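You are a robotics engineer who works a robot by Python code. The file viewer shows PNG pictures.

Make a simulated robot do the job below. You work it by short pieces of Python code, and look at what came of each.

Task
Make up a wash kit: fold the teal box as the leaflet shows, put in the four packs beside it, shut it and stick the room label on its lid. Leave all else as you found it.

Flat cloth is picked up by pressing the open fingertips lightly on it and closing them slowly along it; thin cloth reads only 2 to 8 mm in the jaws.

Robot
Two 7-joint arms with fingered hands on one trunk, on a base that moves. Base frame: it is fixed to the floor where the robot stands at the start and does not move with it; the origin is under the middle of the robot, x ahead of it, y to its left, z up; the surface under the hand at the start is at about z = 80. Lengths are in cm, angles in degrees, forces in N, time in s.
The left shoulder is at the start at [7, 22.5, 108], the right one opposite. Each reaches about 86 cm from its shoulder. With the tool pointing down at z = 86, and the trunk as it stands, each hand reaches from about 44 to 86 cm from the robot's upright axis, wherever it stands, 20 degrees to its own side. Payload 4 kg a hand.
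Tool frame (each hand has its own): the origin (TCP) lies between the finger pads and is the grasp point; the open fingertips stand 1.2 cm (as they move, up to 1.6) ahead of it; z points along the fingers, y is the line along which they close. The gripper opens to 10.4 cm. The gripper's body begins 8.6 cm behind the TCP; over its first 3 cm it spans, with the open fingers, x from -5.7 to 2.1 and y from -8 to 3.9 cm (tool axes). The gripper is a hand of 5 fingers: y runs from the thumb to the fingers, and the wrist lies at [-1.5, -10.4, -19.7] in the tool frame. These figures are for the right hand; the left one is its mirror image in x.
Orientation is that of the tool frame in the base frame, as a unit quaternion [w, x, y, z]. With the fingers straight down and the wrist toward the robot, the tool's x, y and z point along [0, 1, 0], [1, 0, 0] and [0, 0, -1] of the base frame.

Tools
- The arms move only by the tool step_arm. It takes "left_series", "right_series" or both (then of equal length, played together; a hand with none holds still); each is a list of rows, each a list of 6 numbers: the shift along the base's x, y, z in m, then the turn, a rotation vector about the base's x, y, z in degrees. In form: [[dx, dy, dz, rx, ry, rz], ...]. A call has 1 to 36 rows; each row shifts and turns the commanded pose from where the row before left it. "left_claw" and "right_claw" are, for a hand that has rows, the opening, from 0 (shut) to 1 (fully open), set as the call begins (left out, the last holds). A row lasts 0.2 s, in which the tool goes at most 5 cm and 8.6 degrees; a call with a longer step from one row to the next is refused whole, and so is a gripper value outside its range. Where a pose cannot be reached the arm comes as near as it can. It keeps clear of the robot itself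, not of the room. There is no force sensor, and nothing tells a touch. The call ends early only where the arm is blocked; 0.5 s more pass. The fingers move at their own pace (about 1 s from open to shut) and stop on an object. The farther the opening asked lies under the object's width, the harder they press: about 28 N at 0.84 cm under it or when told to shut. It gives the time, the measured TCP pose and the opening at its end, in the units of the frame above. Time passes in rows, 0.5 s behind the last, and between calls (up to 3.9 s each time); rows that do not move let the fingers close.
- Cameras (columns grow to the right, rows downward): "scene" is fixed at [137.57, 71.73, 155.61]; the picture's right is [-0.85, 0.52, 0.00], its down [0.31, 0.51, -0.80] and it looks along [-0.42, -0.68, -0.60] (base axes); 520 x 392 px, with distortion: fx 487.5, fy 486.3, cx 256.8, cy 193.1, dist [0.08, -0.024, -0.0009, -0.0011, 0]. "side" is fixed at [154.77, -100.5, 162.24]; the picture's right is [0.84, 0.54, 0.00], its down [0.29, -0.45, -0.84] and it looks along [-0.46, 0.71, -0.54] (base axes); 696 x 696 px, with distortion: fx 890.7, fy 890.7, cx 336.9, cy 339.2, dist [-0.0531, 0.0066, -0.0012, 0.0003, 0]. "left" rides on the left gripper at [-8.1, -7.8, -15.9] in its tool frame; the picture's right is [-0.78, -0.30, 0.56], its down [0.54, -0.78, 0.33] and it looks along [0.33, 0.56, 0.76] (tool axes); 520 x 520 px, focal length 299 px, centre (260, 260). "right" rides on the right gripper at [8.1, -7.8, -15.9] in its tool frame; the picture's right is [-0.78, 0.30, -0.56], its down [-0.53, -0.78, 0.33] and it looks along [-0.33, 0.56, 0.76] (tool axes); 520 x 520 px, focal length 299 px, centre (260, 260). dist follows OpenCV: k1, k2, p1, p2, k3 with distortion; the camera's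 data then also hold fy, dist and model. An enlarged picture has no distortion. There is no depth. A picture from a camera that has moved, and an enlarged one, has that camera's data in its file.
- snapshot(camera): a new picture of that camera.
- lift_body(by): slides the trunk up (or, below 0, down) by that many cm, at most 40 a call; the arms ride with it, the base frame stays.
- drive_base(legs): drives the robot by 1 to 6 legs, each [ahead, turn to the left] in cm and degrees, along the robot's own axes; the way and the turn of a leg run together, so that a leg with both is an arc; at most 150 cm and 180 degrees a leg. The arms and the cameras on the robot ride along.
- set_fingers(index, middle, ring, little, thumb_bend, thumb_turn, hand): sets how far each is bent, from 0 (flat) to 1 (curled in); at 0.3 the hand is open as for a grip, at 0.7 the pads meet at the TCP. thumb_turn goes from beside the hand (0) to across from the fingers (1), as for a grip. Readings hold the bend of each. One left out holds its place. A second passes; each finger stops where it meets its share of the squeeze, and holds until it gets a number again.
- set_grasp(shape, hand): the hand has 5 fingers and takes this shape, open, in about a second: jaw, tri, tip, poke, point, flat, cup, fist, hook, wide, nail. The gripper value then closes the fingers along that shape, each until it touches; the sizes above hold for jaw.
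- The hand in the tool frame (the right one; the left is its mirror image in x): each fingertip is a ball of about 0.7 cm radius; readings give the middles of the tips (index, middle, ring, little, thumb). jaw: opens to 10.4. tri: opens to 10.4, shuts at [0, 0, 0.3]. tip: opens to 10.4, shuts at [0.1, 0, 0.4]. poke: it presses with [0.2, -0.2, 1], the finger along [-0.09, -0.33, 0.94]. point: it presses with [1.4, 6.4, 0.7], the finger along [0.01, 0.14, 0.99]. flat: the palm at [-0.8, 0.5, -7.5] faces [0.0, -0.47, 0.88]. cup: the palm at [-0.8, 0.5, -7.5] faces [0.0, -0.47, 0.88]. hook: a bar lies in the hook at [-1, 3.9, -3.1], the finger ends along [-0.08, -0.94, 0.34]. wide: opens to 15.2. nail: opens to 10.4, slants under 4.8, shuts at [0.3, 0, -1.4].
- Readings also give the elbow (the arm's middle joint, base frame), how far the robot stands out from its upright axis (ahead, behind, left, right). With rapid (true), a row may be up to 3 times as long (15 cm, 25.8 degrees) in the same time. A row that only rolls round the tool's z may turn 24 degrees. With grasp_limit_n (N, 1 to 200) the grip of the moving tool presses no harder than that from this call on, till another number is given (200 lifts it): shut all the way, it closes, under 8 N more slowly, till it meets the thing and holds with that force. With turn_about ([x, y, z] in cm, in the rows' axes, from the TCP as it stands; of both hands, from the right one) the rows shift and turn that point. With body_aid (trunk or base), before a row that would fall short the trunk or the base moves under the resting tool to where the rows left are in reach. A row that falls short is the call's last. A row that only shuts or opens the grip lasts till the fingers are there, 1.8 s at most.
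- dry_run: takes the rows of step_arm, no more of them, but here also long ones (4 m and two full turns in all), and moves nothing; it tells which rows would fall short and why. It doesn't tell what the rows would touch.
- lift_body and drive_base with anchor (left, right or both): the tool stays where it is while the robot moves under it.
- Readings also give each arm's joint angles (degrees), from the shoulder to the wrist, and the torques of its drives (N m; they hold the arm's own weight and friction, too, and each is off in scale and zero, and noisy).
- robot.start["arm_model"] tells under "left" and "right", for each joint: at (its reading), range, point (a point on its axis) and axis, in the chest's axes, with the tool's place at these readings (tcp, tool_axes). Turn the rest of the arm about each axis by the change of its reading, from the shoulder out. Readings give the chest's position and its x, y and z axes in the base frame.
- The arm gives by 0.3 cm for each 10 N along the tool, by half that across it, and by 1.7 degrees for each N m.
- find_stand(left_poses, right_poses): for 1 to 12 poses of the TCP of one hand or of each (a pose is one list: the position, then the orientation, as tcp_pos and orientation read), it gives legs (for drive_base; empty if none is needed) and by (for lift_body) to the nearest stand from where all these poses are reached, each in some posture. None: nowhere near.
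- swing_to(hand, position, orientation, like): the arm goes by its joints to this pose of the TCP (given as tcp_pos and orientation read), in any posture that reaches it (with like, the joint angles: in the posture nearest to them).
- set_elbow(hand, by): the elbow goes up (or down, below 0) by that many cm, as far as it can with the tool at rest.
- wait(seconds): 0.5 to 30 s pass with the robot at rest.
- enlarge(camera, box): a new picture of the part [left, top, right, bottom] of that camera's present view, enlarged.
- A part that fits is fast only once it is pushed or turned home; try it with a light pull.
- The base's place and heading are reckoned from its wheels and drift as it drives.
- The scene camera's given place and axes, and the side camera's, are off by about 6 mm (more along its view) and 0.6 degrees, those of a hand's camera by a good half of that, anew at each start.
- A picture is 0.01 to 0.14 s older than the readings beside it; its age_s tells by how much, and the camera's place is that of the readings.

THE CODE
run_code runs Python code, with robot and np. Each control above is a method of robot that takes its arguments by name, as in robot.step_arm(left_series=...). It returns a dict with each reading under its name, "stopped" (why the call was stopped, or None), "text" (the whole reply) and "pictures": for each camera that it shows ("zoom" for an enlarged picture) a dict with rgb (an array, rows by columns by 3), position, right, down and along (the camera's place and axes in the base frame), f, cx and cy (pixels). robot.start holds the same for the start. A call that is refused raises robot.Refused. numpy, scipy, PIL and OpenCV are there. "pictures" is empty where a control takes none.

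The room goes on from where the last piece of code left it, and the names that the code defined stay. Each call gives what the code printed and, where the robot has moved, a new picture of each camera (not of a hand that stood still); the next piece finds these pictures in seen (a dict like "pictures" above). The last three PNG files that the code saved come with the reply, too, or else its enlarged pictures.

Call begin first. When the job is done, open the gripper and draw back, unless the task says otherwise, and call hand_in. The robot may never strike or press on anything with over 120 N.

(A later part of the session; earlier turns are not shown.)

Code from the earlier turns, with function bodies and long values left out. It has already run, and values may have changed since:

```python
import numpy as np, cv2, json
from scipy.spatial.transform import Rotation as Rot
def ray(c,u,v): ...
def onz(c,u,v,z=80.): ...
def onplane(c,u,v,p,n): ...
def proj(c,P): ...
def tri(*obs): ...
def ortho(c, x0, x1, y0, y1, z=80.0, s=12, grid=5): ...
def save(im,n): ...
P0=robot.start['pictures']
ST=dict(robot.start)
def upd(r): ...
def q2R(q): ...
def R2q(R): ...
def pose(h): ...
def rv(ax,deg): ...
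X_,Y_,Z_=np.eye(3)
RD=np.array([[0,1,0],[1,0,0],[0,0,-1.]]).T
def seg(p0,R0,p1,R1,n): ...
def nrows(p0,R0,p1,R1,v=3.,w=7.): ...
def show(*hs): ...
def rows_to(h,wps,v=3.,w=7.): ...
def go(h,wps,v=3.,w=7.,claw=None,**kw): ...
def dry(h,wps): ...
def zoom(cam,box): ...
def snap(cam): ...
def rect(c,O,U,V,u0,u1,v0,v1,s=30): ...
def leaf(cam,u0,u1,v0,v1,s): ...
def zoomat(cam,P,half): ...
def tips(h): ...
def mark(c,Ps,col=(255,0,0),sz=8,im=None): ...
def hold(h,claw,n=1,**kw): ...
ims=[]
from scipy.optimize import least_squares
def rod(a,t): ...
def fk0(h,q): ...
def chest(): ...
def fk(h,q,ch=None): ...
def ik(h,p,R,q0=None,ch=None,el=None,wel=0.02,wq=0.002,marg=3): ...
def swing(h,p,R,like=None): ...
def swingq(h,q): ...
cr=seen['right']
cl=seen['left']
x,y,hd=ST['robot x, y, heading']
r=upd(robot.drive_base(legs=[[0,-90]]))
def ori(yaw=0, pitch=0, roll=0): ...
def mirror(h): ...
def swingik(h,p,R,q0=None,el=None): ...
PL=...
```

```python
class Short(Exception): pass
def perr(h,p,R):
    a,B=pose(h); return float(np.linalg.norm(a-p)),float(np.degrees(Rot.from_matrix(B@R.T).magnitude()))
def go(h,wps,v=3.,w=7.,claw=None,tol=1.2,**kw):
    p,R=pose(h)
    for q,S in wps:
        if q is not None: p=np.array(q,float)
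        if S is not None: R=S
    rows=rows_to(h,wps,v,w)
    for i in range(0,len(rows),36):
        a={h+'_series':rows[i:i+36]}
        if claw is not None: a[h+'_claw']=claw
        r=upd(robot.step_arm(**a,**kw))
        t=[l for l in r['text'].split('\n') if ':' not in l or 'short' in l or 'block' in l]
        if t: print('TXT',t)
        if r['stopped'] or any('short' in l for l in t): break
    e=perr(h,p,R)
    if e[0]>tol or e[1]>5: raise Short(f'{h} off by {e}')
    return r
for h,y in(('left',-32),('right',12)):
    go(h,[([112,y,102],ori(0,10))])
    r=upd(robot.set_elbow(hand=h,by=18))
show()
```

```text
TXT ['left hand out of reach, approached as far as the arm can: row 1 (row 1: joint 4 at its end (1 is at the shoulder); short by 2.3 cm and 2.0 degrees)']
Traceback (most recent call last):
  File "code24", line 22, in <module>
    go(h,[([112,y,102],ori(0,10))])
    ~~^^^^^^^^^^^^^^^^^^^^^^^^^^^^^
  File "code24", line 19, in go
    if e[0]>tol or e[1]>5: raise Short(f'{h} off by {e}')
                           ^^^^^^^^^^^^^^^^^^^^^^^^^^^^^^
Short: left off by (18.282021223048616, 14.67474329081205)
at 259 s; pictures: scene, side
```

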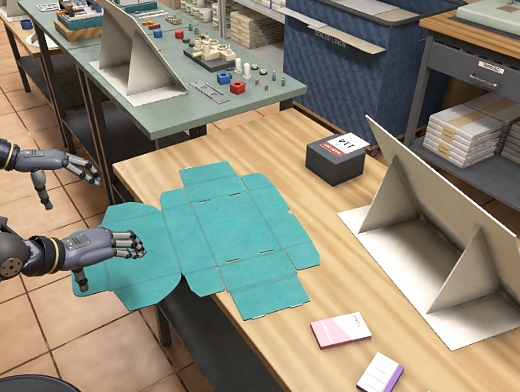

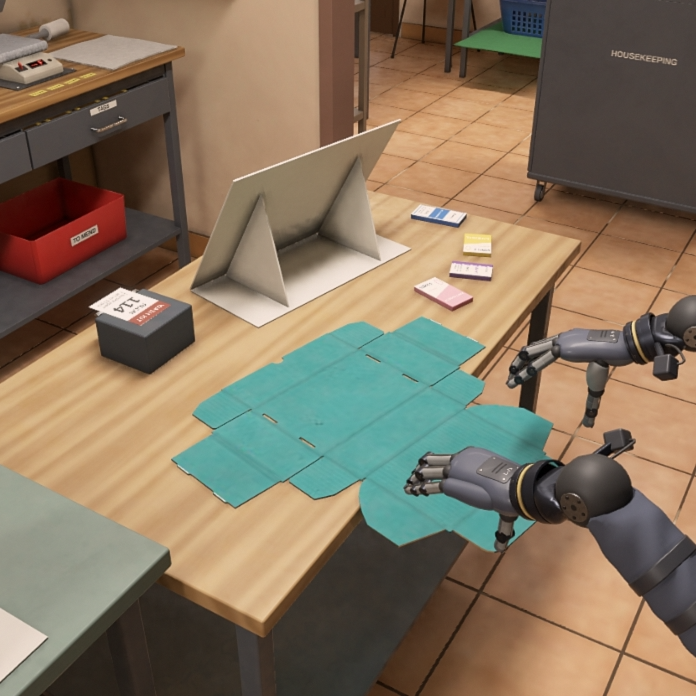

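```python
PL={'left':[([100,-28,100],ori(0,-10)),([98,-30,110],ori(-25,-15)),([94,-24,104],ori(10,-20)),([105,-35,104],ori(-50,0)),([108,-24,108],ori(0,-20,-15))],
    'right':[([104,10,100],ori(0,-10)),([102,12,110],ori(25,-15)),([98,6,104],ori(-10,-20)),([108,16,104],ori(50,0)),([110,4,108],ori(0,-20,15))]}
VIEWS=[]
for h in PL:
    for p,R in PL[h]:
        try: go(h,[(p,R)])
        except Short as e: print(e)
        upd(robot.wait(seconds=0.5))
        c=snap(h); VIEWS.append((h,c,pose(h))); show(h)
    go(h,[([118,-10.7-mirror(h)*38,112],ori(-20*mirror(h),10))])
save(np.vstack([np.hstack([v[1]['rgb'] for v in VIEWS[i:i+3]]) for i in (0,2)]),'a')
save(np.vstack([np.hstack([v[1]['rgb'] for v in VIEWS[i:i+3]]) for i in (5,7)]),'b')
```

```text
left [ 99.98 -27.93 100.23] z [ 0.18  0.   -0.98] y [-0.98 -0.   -0.18] w 9.67 J [45.1, 13.3, -19.4, 98.9, 19.3, -111.3, 22.7] el [126.95, -40.25, 100.5]
left [ 97.99 -29.8  110.06] z [ 0.23 -0.11 -0.97] y [-0.88  0.41 -0.26] w 9.67 J [66.9, 22.5, -29.1, 83.3, 48.8, -111.2, 6.4] el [122.15, -44.98, 111.48]
left [ 94.03 -24.17 103.94] z [ 0.34  0.06 -0.94] y [-0.93 -0.16 -0.34] w 9.67 J [69.4, 14.4, -41.2, 69.2, 38.6, -106.4, 40.9] el [120.55, -39.87, 111.91]
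left [104.82 -35.03 103.87] z [ 0. -0. -1.] y [-0.65  0.76 -0.  ] w 9.67 J [45.4, 45.6, -22.5, 104.5, 74.1, -89.5, -14.0] el [133.03, -56.4, 106.55]
left [108.18 -24.19 108.05] z [ 0.34  0.24 -0.91] y [-0.94  0.09 -0.33] w 9.67 J [65.2, 38.2, -44.0, 108.0, 71.4, -101.8, 58.1] el [126.43, -52.65, 112.04]
right [103.69  10.21  99.71] z [ 0.17 -0.01 -0.99] y [-0.99 -0.   -0.17] w 9.89 J [38.7, 14.4, -11.8, 107.6, 18.5, -115.2, 17.1] el [130.15, 19.59, 98.21]
right [102.19  12.03 110.  ] z [ 0.23  0.11 -0.97] y [-0.88 -0.41 -0.26] w 9.89 J [61.9, 28.6, -25.0, 93.7, 52.8, -115.3, 7.7] el [125.1, 26.75, 110.03]
right [ 98.15   5.8  104.27] z [ 0.34 -0.06 -0.94] y [-0.93  0.16 -0.34] w 9.89 J [71.5, 27.3, -52.2, 82.8, 53.9, -104.7, 49.7] el [122.79, 25.27, 114.03]
right [107.88  15.8  103.87] z [ 0. -0. -1.] y [-0.64 -0.76  0.  ] w 9.89 J [48.1, 60.9, -33.5, 109.1, 85.7, -76.6, -13.5] el [138.17, 39.93, 111.91]
right [110.17   3.91 108.15] z [ 0.34 -0.24 -0.91] y [-0.94 -0.09 -0.33] w 9.89 J [65.4, 42.2, -44.4, 112.0, 74.5, -101.2, 59.3] el [128.17, 32.91, 112.55]
at 291 s; pictures: scene, right, left, side, a.png, b.png
```

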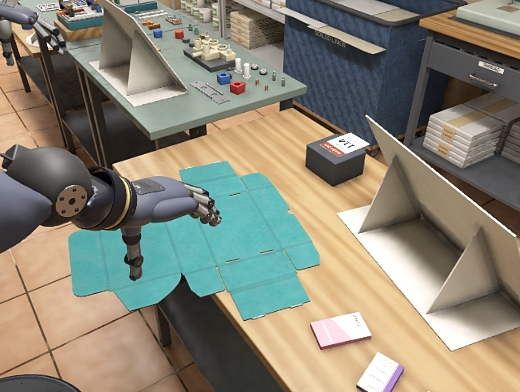

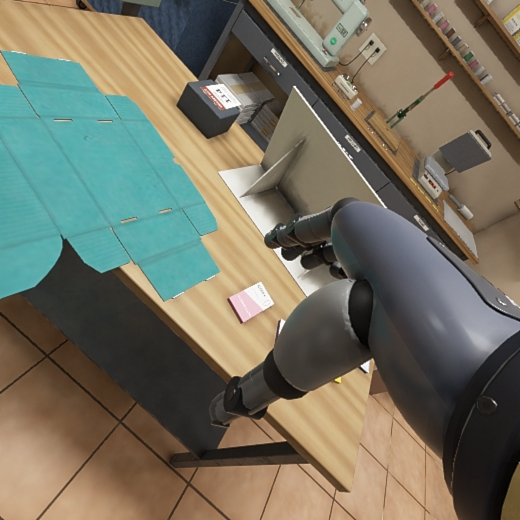

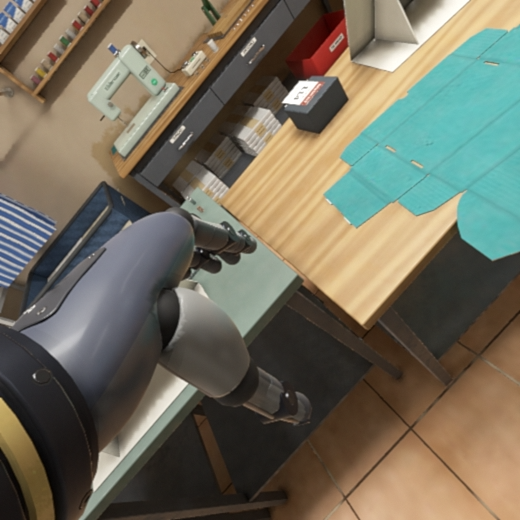

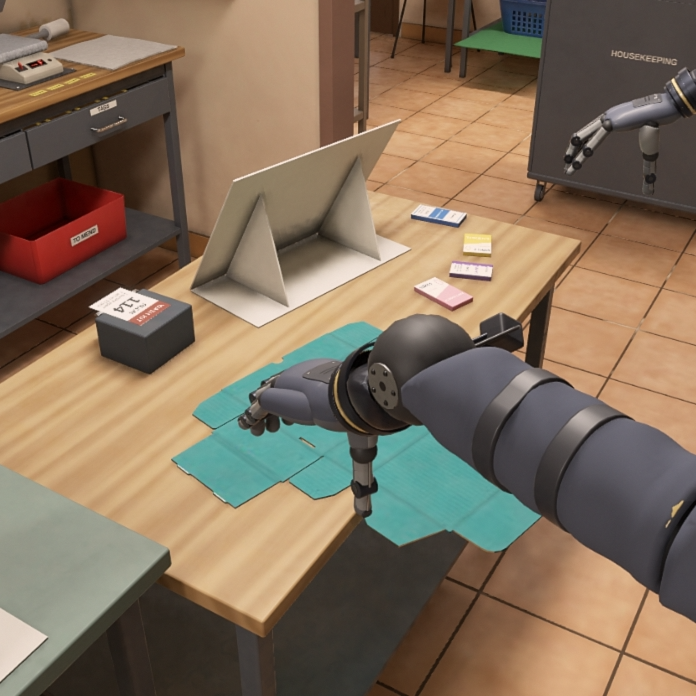

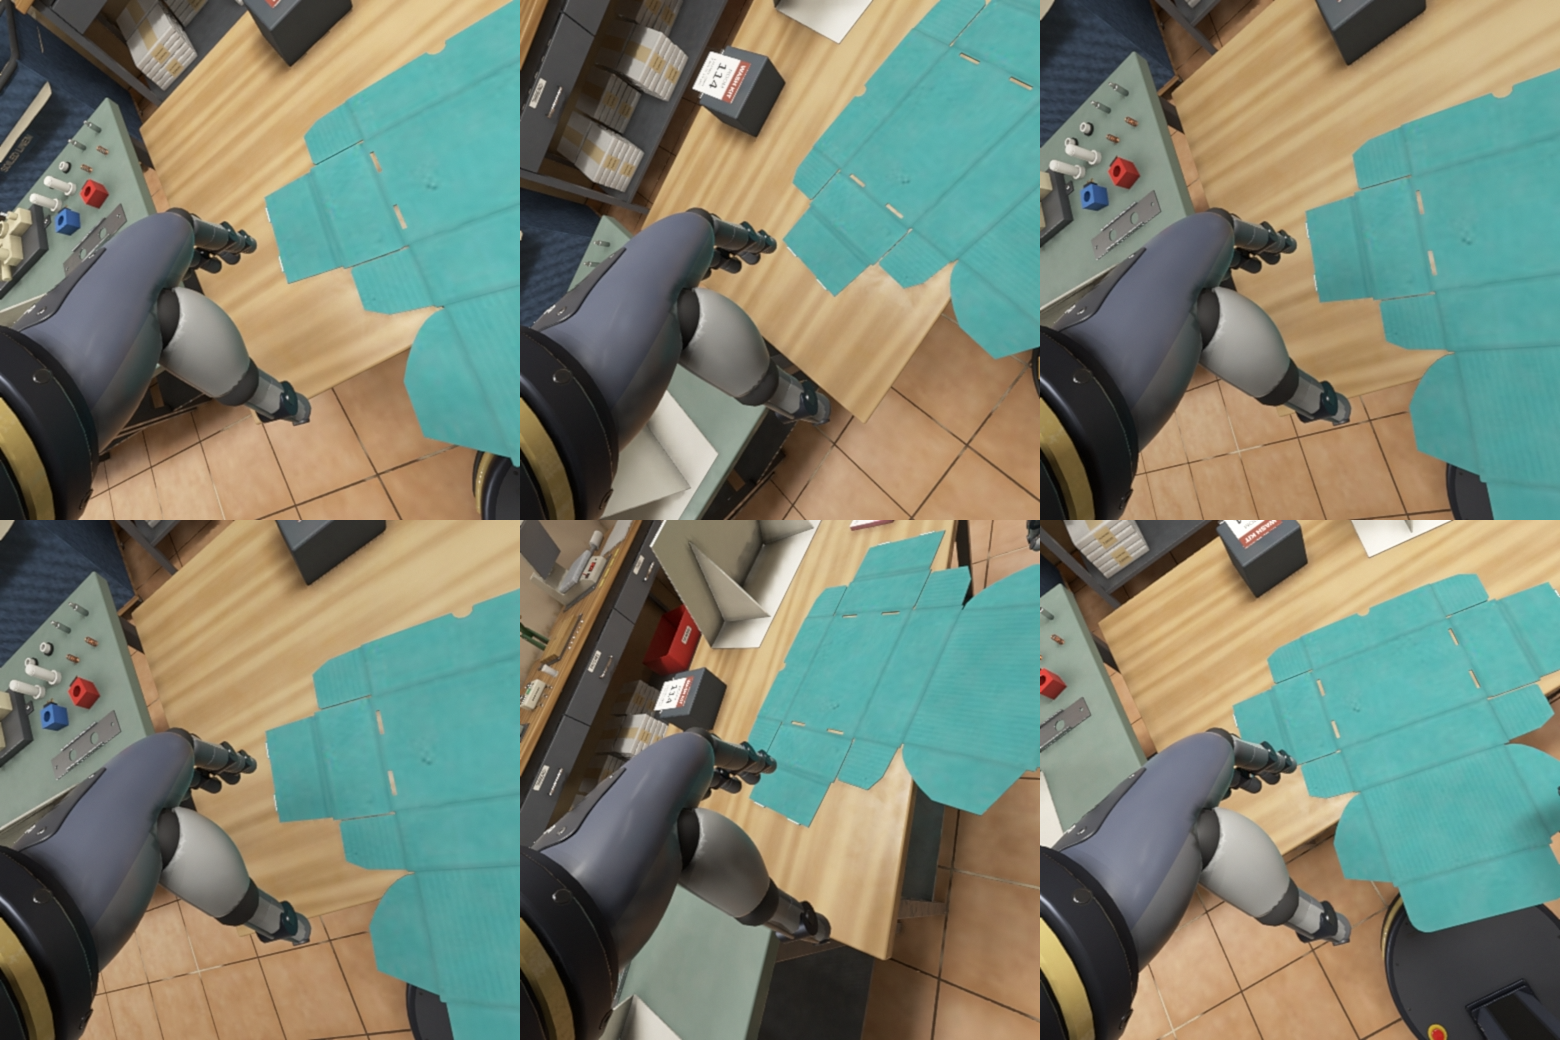

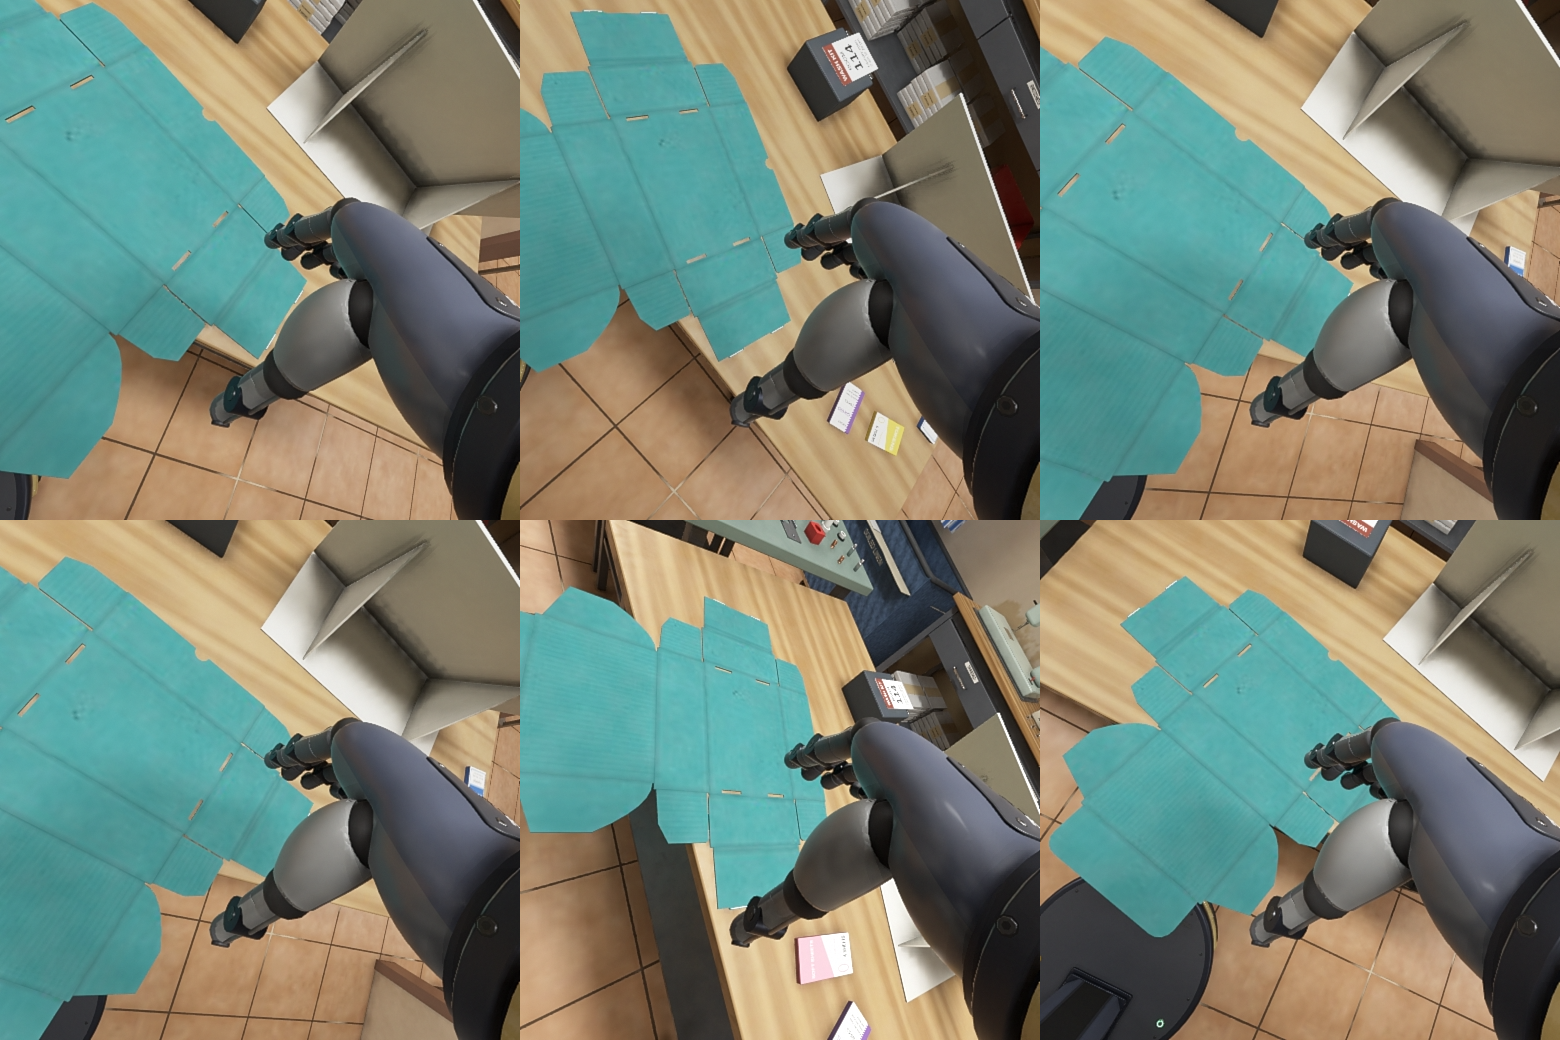

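```python
def tealness(im):
    f=im.astype(np.float32); t=(f[...,1]-f[...,0])/(f.sum(2)+30)
    return np.clip((t-0.0)/0.12,0,1)*np.clip((f[...,1]-50)/50,0,1)
BX=(72,138,-42,28); S_=10; ZB=80.2
def orthoT(c,z=ZB):
    c2=dict(c); T=tealness(c['rgb']); c2['rgb']=T
    o=ortho(c2,*BX,z=z,s=S_,grid=0); c2['rgb']=np.ones_like(T); m=ortho(c2,*BX,z=z,s=S_,grid=0)
    return cv2.GaussianBlur(np.clip(o,0,1),(0,0),1.5),m>0.99
ref,_=orthoT(P0['side'])
fe=cv2.goodFeaturesToTrack(ref,60,0.05,12,blockSize=11)[:,0].round().astype(int)
def px2w(u,v,z=ZB): return np.array([BX[1]-v/S_,BX[3]-u/S_,z])
ALLV=[('side',P0['side'],None),('scene',P0['scene'],None)]+VIEWS
OBS=[]
for vi,(h,c,ps) in enumerate(ALLV):
    o,m=orthoT(c); L=[]
    for fi,(u,v) in enumerate(fe):
        r=20;sr=28
        if min(u,v)<r+sr or u+r+sr>=o.shape[1] or v+r+sr>=o.shape[0]: continue
        t=ref[v-r:v+r+1,u-r:u+r+1]; w=o[v-r-sr:v+r+sr+1,u-r-sr:u+r+sr+1]
        n=cv2.matchTemplate(w,t,cv2.TM_CCOEFF_NORMED); _,mx,_,(a,b)=cv2.minMaxLoc(n)
        if mx<0.85 or min(a,b)==0 or max(a,b)==2*sr: continue
        if not m[v+b-sr-r:v+b-sr+r,u+a-sr-r:u+a-sr+r].all(): continue
        da=(n[b,a-1]-n[b,a+1])/(2*(n[b,a-1]-2*n[b,a]+n[b,a+1])); db=(n[b-1,a]-n[b+1,a])/(2*(n[b-1,a]-2*n[b,a]+n[b+1,a]))
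        P=px2w(u+a-sr+da,v+b-sr+db); L.append((vi,fi,proj(c,P)[0],P-px2w(u,v)))
    d=np.array([l[3] for l in L]); md=np.median(d,0); L=[l for l in L if np.linalg.norm(l[3]-md)<1.0]
    print(vi,h,len(L),md); OBS+=L
im=(np.dstack([ref]*3)*255).astype(np.uint8)
for i,(u,v) in enumerate(fe): cv2.putText(im,str(i),(u,v),0,0.4,(255,0,0),1)
save(im,'a')
CAL={k:np.zeros(6) for k in('side','scene','left','right')}
def corr(c,name,x=None):
    x=CAL[name] if x is None else x
    c=dict(c); M=np.array([c['right'],c['down'],c['along']],float).T
    c['position']=np.array(c['position'])+M@x[:3]; M=M@Rot.from_rotvec(np.radians(x[3:])).as_matrix()
    c['right'],c['down'],c['along']=M.T; return c
names=['side','scene','left','right']; nf=len(fe); F0=np.array([px2w(u,v) for u,v in fe])
def resid(x):
    cal={n:x[6*i:6*i+6] for i,n in enumerate(names)}; z=x[24]; F=F0.copy(); F[:,:2]+=x[27:27+2*nf].reshape(-1,2); F[:,2]=ZB+z+x[25]*np.clip(F0[:,0]-110,0,99)/20
    pv=x[27+2*nf:].reshape(-1,6); out=[]
    for vi,(h,c,ps) in enumerate(ALLV):
        L=[l for l in OBS if l[0]==vi]; cc=corr(c,h,cal[h]+(pv[vi-2] if vi>1 else 0))
        out.append((proj(cc,F[[l[1] for l in L]])-np.array([l[2] for l in L])).ravel()/0.5)
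    out+= [x[0:3]/2,x[3:6]/1.2,x[6:9]/2,x[9:12]/1.2,x[12:15]/0.3,x[15:18]/0.4,x[18:21]/0.3,x[21:24]/0.4,x[24:27]/1.0,x[27:27+2*nf]/5,(pv/np.array([.05,.05,.05,.08,.08,.08])).ravel()]
    return np.concatenate(out)
sol=least_squares(resid,np.zeros(27+2*nf+60),loss='soft_l1')
x=sol.x
for i,n in enumerate(names): print(n,x[6*i:6*i+6])
print('z',ZB+x[24],x[25],'rms px',np.sqrt(np.mean(resid(x)[:2*len(OBS)]**2))*.5,np.median(np.abs(resid(x)[:2*len(OBS)]))*.5); print(x[27+2*nf:].reshape(-1,6))
```

```text
0 side 39 [0. 0. 0.]
1 scene 38 [0.7  0.05 0.  ]
2 left 0 [-0.51  0.2   0.  ]
3 left 2 [-1.   -0.01  0.  ]
4 left 0 [ 0.1  -0.95  0.  ]
5 left 1 [-0.95  0.41  0.  ]
6 left 2 [-0.03 -0.8   0.  ]
7 right 1 [ 2.39 -2.1   0.  ]
8 right 0 [-0.71 -0.8   0.  ]
numpy/_core/fromnumeric.py:3860: RuntimeWarning: Mean of empty slice.
  return _methods._mean(a, axis=axis, dtype=dtype,
numpy/_core/_methods.py:144: RuntimeWarning: invalid value encountered in scalar divide
  ret = ret.dtype.type(ret / rcount)
9 right 0 nan
10 right 2 [-0.56 -0.44  0.  ]
11 right 2 [1.91 0.4  0.  ]
Traceback (most recent call last):
  File "code26", line 46, in <module>
    sol=least_squares(resid,np.zeros(27+2*nf+60),loss='soft_l1')
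  File "code26", line 43, in resid
    out.append((proj(cc,F[[l[1] for l in L]])-np.array([l[2] for l in L])).ravel()/0.5)
                ~~~~~~~~~~~~~~~~~~~~~~~~~~~~~^~~~~~~~~~~~~~~~~~~~~~~~~~~~
ValueError: operands could not be broadcast together with shapes (0,2) (0,)
at 291 s; pictures: a.png
```

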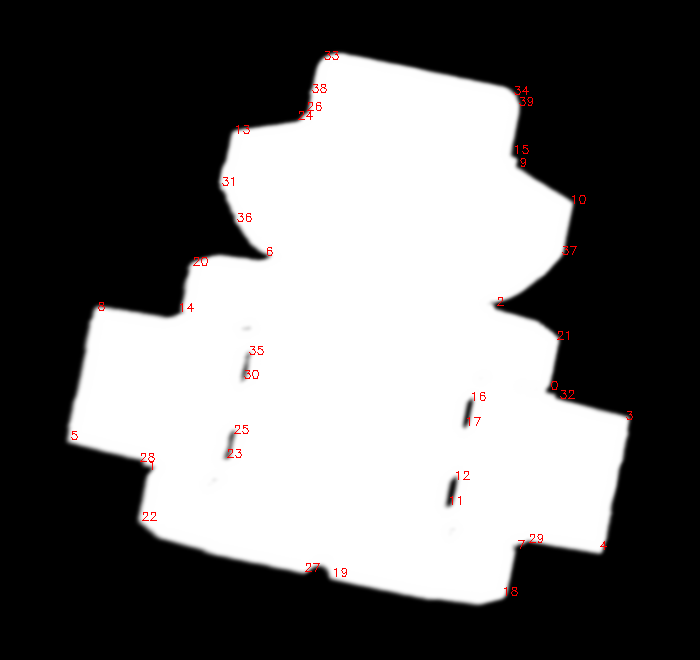

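```python
o1=ortho(VIEWS[4][1],*BX,z=ZB,s=10);o2=ortho(VIEWS[6][1],*BX,z=ZB,s=10)
def edges(im):
    im=im.copy(); e=cv2.Canny((ref*255).astype(np.uint8),20,60); im[e>0]=(255,255,0); return im
save(np.hstack([edges(o1),edges(o2)]),'a')
```

```text
at 291 s; pictures: a.png
```

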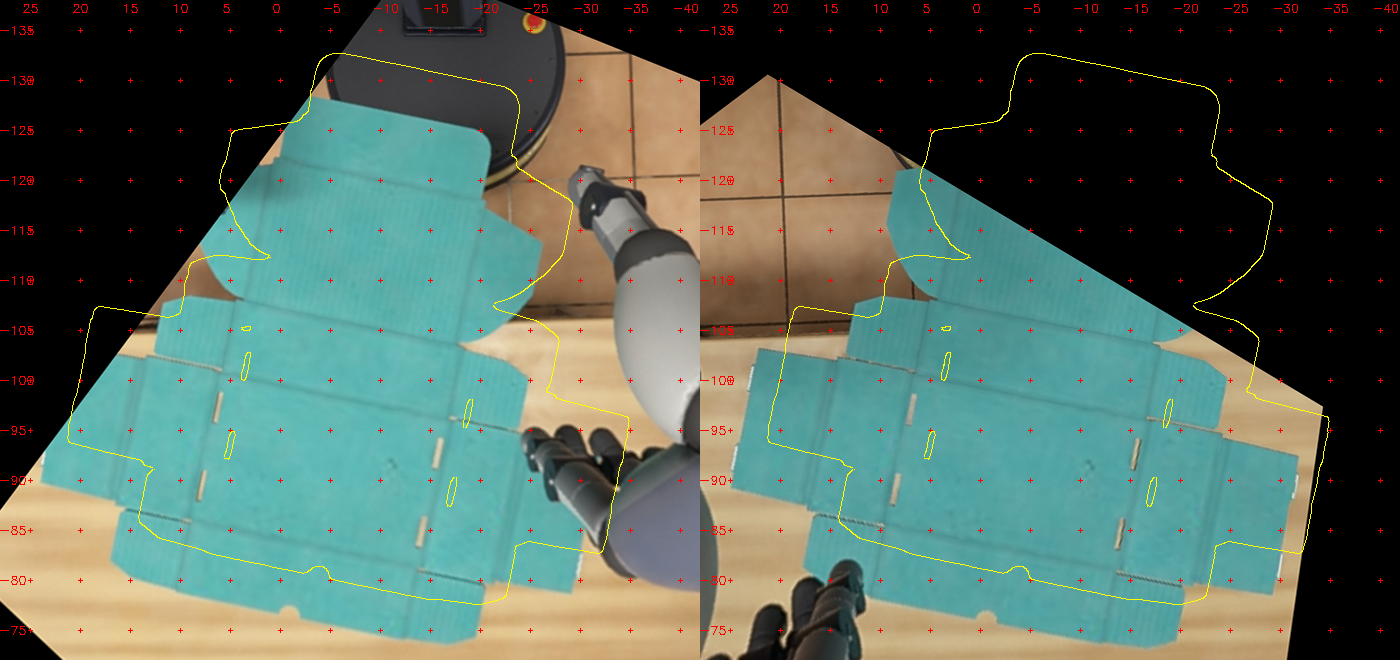

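```python
for n in('side','scene'):
    c=P0[n];M=np.array([c['right'],c['down'],c['along']]).T; CAL[n]=np.r_[M.T@np.array([-4.2,3.2,0]),0,0,0]
BX=(66,134,-38,32)
ref,_=orthoT(corr(P0['side'],'side'))
fe=cv2.goodFeaturesToTrack(ref,60,0.09,12,blockSize=11)[:,0].round().astype(int)
OBS=[]
for vi,(h,c,ps) in enumerate(ALLV):
    c=corr(c,h); o,m=orthoT(c); L=[]
    for fi,(u,v) in enumerate(fe):
        r=16;sr=14
        if min(u,v)<r+sr or u+r+sr>=o.shape[1] or v+r+sr>=o.shape[0]: continue
        t=ref[v-r:v+r+1,u-r:u+r+1]; w=o[v-r-sr:v+r+sr+1,u-r-sr:u+r+sr+1]
        n=cv2.matchTemplate(w,t,cv2.TM_CCOEFF_NORMED); _,mx,_,(a,b)=cv2.minMaxLoc(n)
        if mx<0.85 or min(a,b)==0 or max(a,b)==2*sr: continue
        if not m[v+b-sr-r:v+b-sr+r,u+a-sr-r:u+a-sr+r].all(): continue
        da=(n[b,a-1]-n[b,a+1])/(2*(n[b,a-1]-2*n[b,a]+n[b,a+1])); db=(n[b-1,a]-n[b+1,a])/(2*(n[b-1,a]-2*n[b,a]+n[b+1,a]))
        P=px2w(u+a-sr+da,v+b-sr+db); L.append((vi,fi,proj(c,P)[0],P-px2w(u,v)))
    d=np.array([l[3] for l in L]); md=np.median(d,0); L=[l for l in L if np.linalg.norm(l[3]-md)<0.8]
    print(vi,h,len(L),md); OBS+=L
nf=len(fe); F0=np.array([px2w(u,v) for u,v in fe])
# fixed cameras: shared planar drift (dx,dy,dyaw) + own mount error
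def drift(c,d):
    c=dict(c); Rz=rv(Z_,d[2]) if abs(d[2])>1e-12 else np.eye(3); o=np.array([95,-7,0.])
    c['position']=Rz@(np.array(c['position'])-o)+o+[d[0],d[1],0]
    for k in('right','down','along'): c[k]=Rz@np.array(c[k])
    return c
def resid(x):
    cal={n:x[6*i:6*i+6] for i,n in enumerate(names)}; F=F0.copy(); F[:,:2]+=x[29:29+2*nf].reshape(-1,2); F[:,2]=ZB+x[24]+x[25]*np.clip(F0[:,0]-105,0,99)/20
    pv=x[29+2*nf:].reshape(-1,6); out=[]
    for vi,(h,c,ps) in enumerate(ALLV):
        L=[l for l in OBS if l[0]==vi]; cc=corr(c,h,cal[h]+(pv[vi-2] if vi>1 else 0))
        if vi<2: cc=drift(cc,x[26:29])
        out.append((proj(cc,F[[l[1] for l in L]])-np.array([l[2] for l in L])).ravel()/0.5)
    out+= [x[0:3]/.6,x[3:6]/.5,x[6:9]/.6,x[9:12]/.5,x[12:15]/0.3,x[15:18]/0.3,x[18:21]/0.3,x[21:24]/0.3,x[24:26]/1.0,(x[26:29]-[-4.2,3.2,0])/5,x[29:29+2*nf]/5,(pv/np.array([.07,.07,.07,.1,.1,.1])).ravel()]
    return np.concatenate(out)
x0=np.zeros(29+2*nf+60);x0[26:28]=[-4.2,3.2]
sol=least_squares(resid,x0,loss='soft_l1'); x=sol.x
for i,n in enumerate(names): print(n,x[6*i:6*i+6]); CAL[n]=x[6*i:6*i+6].copy()
DRIFT=x[26:29].copy()
print('z',ZB+x[24],x[25],'drift',DRIFT,'rms px',np.sqrt(np.mean(resid(x)[:2*len(OBS)]**2))*.5,np.median(np.abs(resid(x)[:2*len(OBS)]))*.5); print(x[29+2*nf:].reshape(-1,6))
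```

```text
0 side 35 [0. 0. 0.]
1 scene 33 [0.7  0.09 0.  ]
2 left 16 [ 0.17 -0.27  0.  ]
3 left 19 [-0.07 -0.26  0.  ]
4 left 18 [ 0.15 -0.42  0.  ]
5 left 26 [-0.03 -0.28  0.  ]
6 left 25 [ 0.2  -0.22  0.  ]
7 right 16 [-0.15  0.45  0.  ]
8 right 27 [-0.09  0.07  0.  ]
9 right 20 [-0.    0.29  0.  ]
10 right 25 [-0.03 -0.48  0.  ]
11 right 26 [-0.15  0.06  0.  ]
side [ 0.09 -0.12 -0.23  0.05 -0.09 -0.03]
scene [ 0.13 -0.43 -0.24 -0.17  0.51  0.11]
left [ 0.12 -0.02 -0.58  0.02  0.2  -0.07]
right [-0.08  0.17  0.16 -0.22 -0.32  0.36]
z 80.06003575087668 0.10509205710863972 drift [-3.54  2.98 -0.01] rms px 0.35859665080744046 0.11408889690888202
[[-0.02  0.02  0.01 -0.02  0.    0.01]
 [ 0.01  0.    0.01  0.01  0.01  0.06]
 [ 0.03 -0.03 -0.05  0.04  0.06 -0.06]
 [ 0.   -0.04 -0.    0.04 -0.01 -0.03]
 [-0.02  0.04  0.   -0.07 -0.04  0.01]
 [-0.04 -0.01 -0.02  0.06 -0.16 -0.04]
 [-0.01 -0.03  0.02  0.03 -0.01  0.04]
 [ 0.01 -0.02 -0.02  0.07  0.03  0.02]
 [ 0.03  0.03  0.02 -0.11  0.05 -0.05]
 [-0.01  0.04  0.01 -0.15  0.    0.06]]
at 291 s; pictures: none, as the robot has not moved
```

```python
def cal(c,name):
    c=corr(c,name)
    if name in('side','scene'): c=drift(c,DRIFT)
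    c['name']=name; return c
CS={n:cal(P0[n],n) for n in('side','scene')}
def snap(cam): return cal(robot.snapshot(camera=cam)['pictures'][cam],cam)
def zoom(cam,box):
    return cal(robot.enlarge(camera=cam,box=[int(round(b)) for b in box])['pictures']['zoom'],cam)
def zoomat(cam,P,half):
    c=CS[cam] if cam in CS else snap(cam)
    uv=proj(c,P)[0]; d=(np.array(P)-c['position'])@c['along']; h=half*c['f']/d
    H,W=c['rgb'].shape[:2]; hx=min(h,W/2-1); hy=hx*H/W
    u=np.clip(uv[0],hx,W-hx-1); v=np.clip(uv[1],hy,H-hy-1)
    return zoom(cam,[u-hx,v-hy,u+hx,v+hy])
z=robot.enlarge(camera='side',box=[100,100,200,200])['pictures']['zoom']; print({k:v for k,v in z.items() if k!='rgb'})
PARK={'left':(np.array([122,-48,92.]),ori(0,30)),'right':(np.array([122,27,92.]),ori(0,30))}
for h in PARK: go(h,[PARK[h]])
show()
th=np.radians(-11.3); BC=np.array([91.2,-4.0,80.06]); BV=np.array([np.cos(th),np.sin(th),0]); BU=np.array([np.sin(th),-np.cos(th),0])
def topview(c,C,U,V,u0,u1,v0,v1,s=25,grid=1):
    im=rect(c,C,U,-V,u0,u1,-v1,-v0,s)
    if grid:
        for u in range(int(np.ceil(u0)),int(u1)+1,grid):
            x=int(round((u-u0)*s)); cv2.line(im,(x,0),(x,6),(255,0,0),1)
            if u%2==0: cv2.putText(im,str(u),(x-8,18),0,0.35,(255,0,0),1)
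        for v in range(int(np.ceil(v0)),int(v1)+1,grid):
            y=int(round((v1-v)*s)); cv2.line(im,(0,y),(6,y),(255,0,0),1)
            if v%2==0: cv2.putText(im,str(v),(8,y+4),0,0.35,(255,0,0),1)
    return im
rowsI=[]
for v0,v1 in((12,40),(-16,12)):
    rowsI.append(np.hstack([topview(zoomat('side',BC+BU*(u0+u1)/2+BV*(v0+v1)/2,22),BC,BU,BV,u0,u1,v0,v1,s=25,grid=0) for u0,u1 in((-30,0),(0,30))]))
im=np.vstack(rowsI)
g=cv2.createCLAHE(3,(4,4)).apply(im[...,1]); save(im,'a')
print(im.shape)
```

```text
{'position': array([ 154.77, -100.5 ,  162.24]), 'right': array([0.84, 0.54, 0.  ]), 'down': array([ 0.29, -0.45, -0.84]), 'along': array([-0.46,  0.71, -0.54]), 'f': 6112.8, 'cx': 1637.6, 'cy': 1652.5, 'age_s': 0.09}
left [122.09 -48.09  92.17] z [-0.5  -0.   -0.87] y [-0.87  0.    0.5 ] w 9.68 J [105.0, 121.2, -147.2, 138.6, -31.1, -27.4, 91.6] el [166.58, -62.49, 116.06]
right [122.04  26.72  92.03] z [-0.5   0.   -0.87] y [-0.87 -0.    0.5 ] w 9.89 J [105.1, 120.5, -146.9, 137.8, -30.4, -26.7, 91.4] el [166.55, 40.62, 116.41]
(1400, 1500, 3)
at 299 s; pictures: scene, right, left, side, a.png
```

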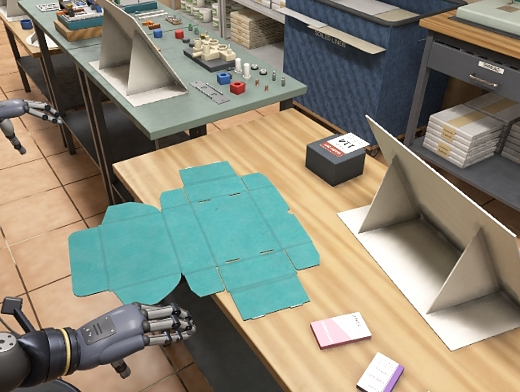

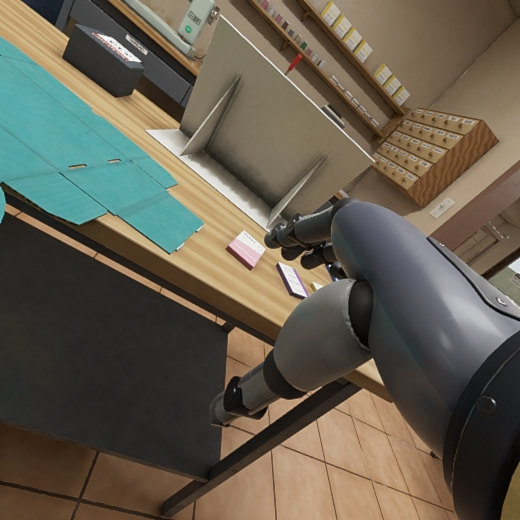

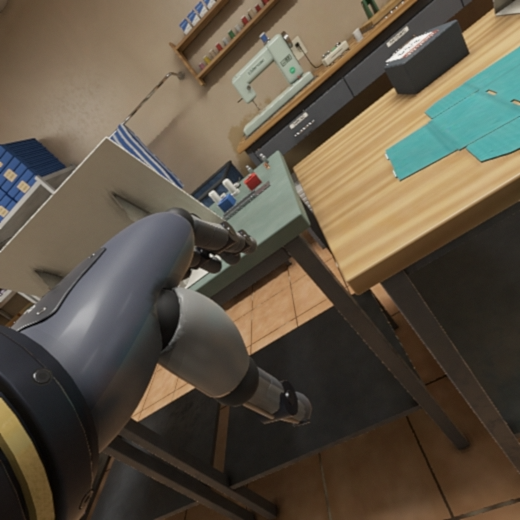

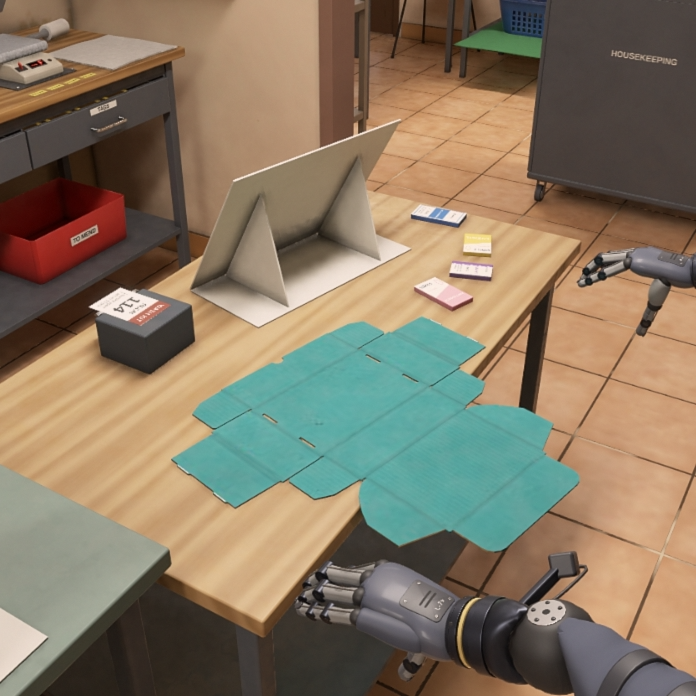

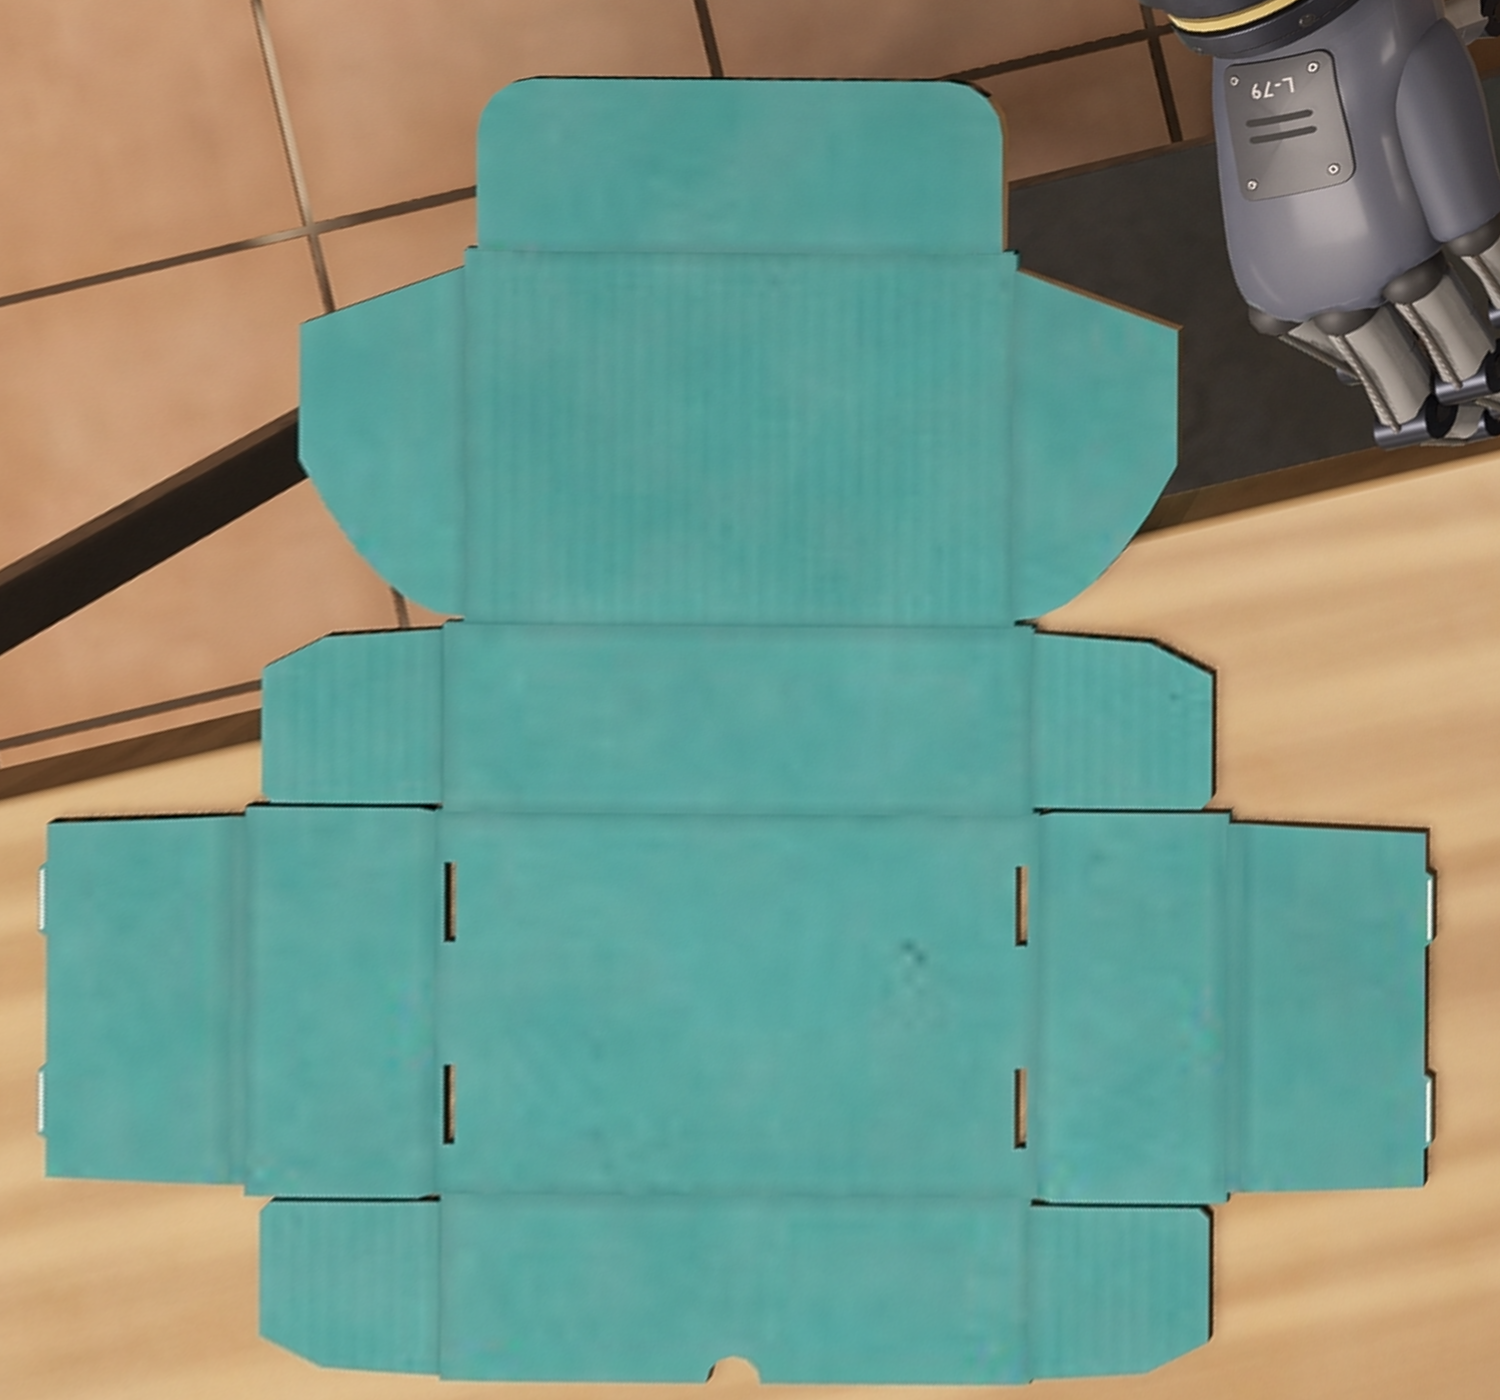

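```python
th=np.radians(-11.75); BC=BC+BU*(-0.54)+BV*(-0.18); BV=np.array([np.cos(th),np.sin(th),0]); BU=np.array([np.sin(th),-np.cos(th),0]); print(BC)
p=np.array([100,-18,99.]); d=CS['side']['position']-p; d/=np.linalg.norm(d)
R0=ori(0,10); ax=np.cross(R0[:,0],d); R1=rv(ax,np.degrees(np.arccos(R0[:,0]@d)))@R0
go('left',[([112,-35,100],ori(0,10)),(p,R1)]); show('left')
def profile(h,cam='side',x0=0,y0=-14,y1=13,z0=-23,z1=3,s=22):
    p,R=pose(h); c=zoomat(cam,p+R@[0,(y0+y1)/2,(z0+z1)/2],max(y1-y0,z1-z0)*0.62)
    im=rect(c,p+R@[x0,0,0],R[:,1],R[:,2],y0,y1,z0,z1,s)
    for y in range(y0,y1+1,2):
        cv2.putText(im,str(y),(int((y-y0)*s)-6,12),0,0.35,(255,255,0),1)
        for z in range(z0+z0%2,z1+1,2): cv2.drawMarker(im,(int((y-y0)*s),int((z-z0)*s)),(255,255,0),cv2.MARKER_CROSS,3,1)
    for z in range(z0+z0%2,z1+1,2): cv2.putText(im,str(z),(2,int((z-z0)*s)+4),0,0.35,(255,255,0),1)
    for t in ST[h+'_fingertips']: cv2.circle(im,(int((t[1]-y0)*s),int((t[2]-z0)*s)),int(.7*s),(255,0,0),1)
    return im
ims=[]
for sh,cl in [('jaw',None),('jaw',0.1),('flat',None),('point',None),('poke',None),('nail',0.4)]:
    upd(robot.set_grasp(hand='left',shape=sh))
    if cl is not None: hold('left',cl)
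    upd(robot.wait(seconds=1.5))
    im=profile('left'); cv2.putText(im,sh+str(cl),(300,50),0,1,(255,255,0),2); ims.append(im); print(sh,ST['left_fingertips'])
save(np.vstack([np.hstack(ims[0:3]),np.hstack(ims[3:6])]),'h1')
```

```text
[91.13 -3.44 80.06]
TXT ['left hand out of reach, approached as far as the arm can: row 3 (row 3: joint 4 at its end (1 is at the shoulder); short by 0.9 cm and 1.0 degrees)']
Traceback (most recent call last):
  File "code30", line 5, in <module>
    go('left',[([112,-35,100],ori(0,10)),(p,R1)]); show('left')
    ~~^^^^^^^^^^^^^^^^^^^^^^^^^^^^^^^^^^^^^^^^^^^
  File "code24", line 19, in go
    if e[0]>tol or e[1]>5: raise Short(f'{h} off by {e}')
                           ^^^^^^^^^^^^^^^^^^^^^^^^^^^^^^
Short: left off by (31.08251759430049, 47.753450107785845)
at 302 s; pictures: scene, left, side
```

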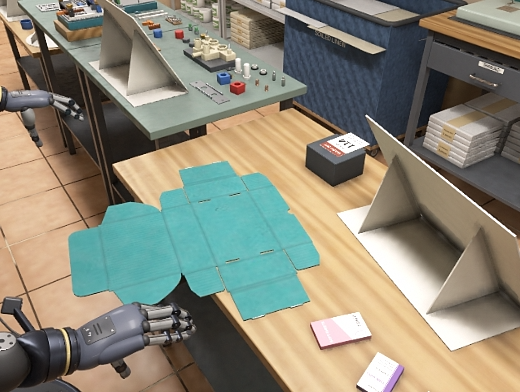

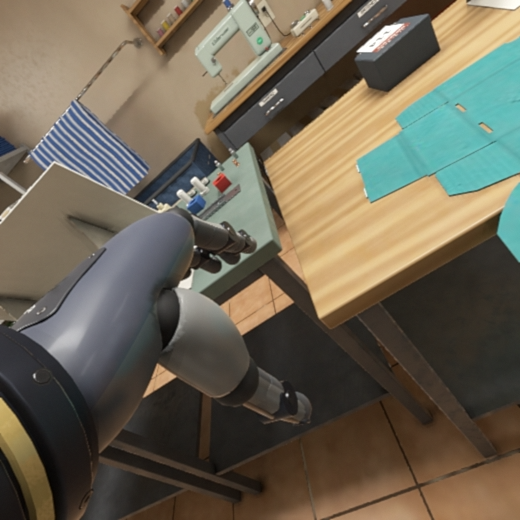

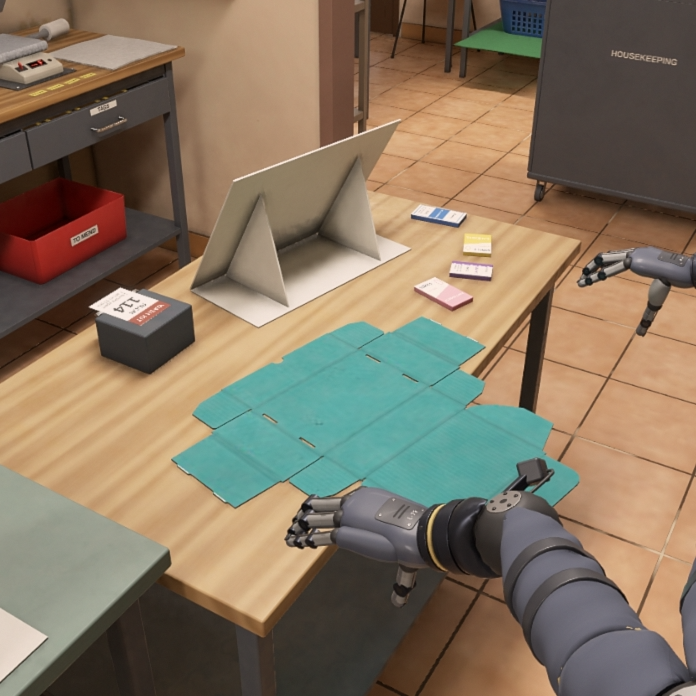

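```python
wp=[([104,-36,99],ori(0,25)),(p,R1)]
dry('left',wp)
go('left',wp); show('left')
def profile(h,cam='side',x0=0,y0=-14,y1=13,z0=-23,z1=3,s=22):
    p,R=pose(h); c=zoomat(cam,p+R@[0,(y0+y1)/2,(z0+z1)/2],max(y1-y0,z1-z0)*0.62)
    im=rect(c,p+R@[x0,0,0],R[:,1],R[:,2],y0,y1,z0,z1,s)
    for y in range(y0,y1+1,2):
        cv2.putText(im,str(y),(int((y-y0)*s)-6,12),0,0.35,(255,255,0),1)
        for z in range(z0+z0%2,z1+1,2): cv2.drawMarker(im,(int((y-y0)*s),int((z-z0)*s)),(255,255,0),cv2.MARKER_CROSS,3,1)
    for z in range(z0+z0%2,z1+1,2): cv2.putText(im,str(z),(2,int((z-z0)*s)+4),0,0.35,(255,255,0),1)
    for t in ST[h+'_fingertips']: cv2.circle(im,(int((t[1]-y0)*s),int((t[2]-z0)*s)),int(.7*s),(255,0,0),1)
    return im
ims=[]
for sh,cl in [('jaw',None),('jaw',0.1),('flat',None),('point',None),('poke',None),('nail',0.4)]:
    upd(robot.set_grasp(hand='left',shape=sh))
    if cl is not None: hold('left',cl)
    upd(robot.wait(seconds=1.5))
    im=profile('left'); cv2.putText(im,sh+str(cl),(300,50),0,1,(255,255,0),2); ims.append(im); print(sh,ST['left_fingertips'])
save(np.vstack([np.hstack(ims[0:3]),np.hstack(ims[3:6])]),'h1')
```

```text
every row is in reach
left fingertips at the last pose, as now bent (base frame): [[94.8, -19.7, 100.3], [95.5, -21.0, 101.2], [96.1, -21.9, 102.4], [97.2, -21.7, 104.7], [105.5, -15.9, 97.4]]
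left [100.37 -17.61  99.26] z [-0.01 -0.63 -0.78] y [-0.89 -0.35  0.29] w 9.68 J [92.0, -0.5, -109.3, 78.6, 47.9, -114.5, 89.4] el [118.17, -30.88, 121.92]
jaw [[-0.59, 5.82, 0.34], [1.13, 5.9, 0.41], [2.74, 6.05, 0.02], [4.28, 5.62, -1.84], [-0.02, -5.91, 0.1]]
jaw [[-0.65, 1.16, 0.38], [1.15, 1.1, 0.43], [2.64, 1.27, 0.02], [4.33, 1.49, -1.19], [-0.06, -1.28, 0.26]]
flat [[-1.21, 9.61, -2.39], [1.0, 10.6, -1.91], [3.2, 9.79, -2.42], [5.52, 7.48, -3.57], [-4.25, 5.58, -4.65]]
point [[-1.4, 6.31, -0.01], [1.01, -0.71, -5.71], [2.48, -1.01, -6.28], [3.73, -0.97, -6.75], [-1.71, 3.08, -2.65]]
poke [[-0.16, 0.0, 0.3], [0.91, -0.35, -4.68], [2.49, -0.69, -5.49], [3.69, -0.78, -6.22], [-0.53, -0.25, -4.04]]
nail [[-0.08, 2.83, -1.44], [0.82, -0.31, -4.72], [2.49, -0.69, -5.49], [3.76, -0.77, -6.12], [-0.08, -2.85, -1.49]]
at 326 s; pictures: scene, left, side, h1.png
```

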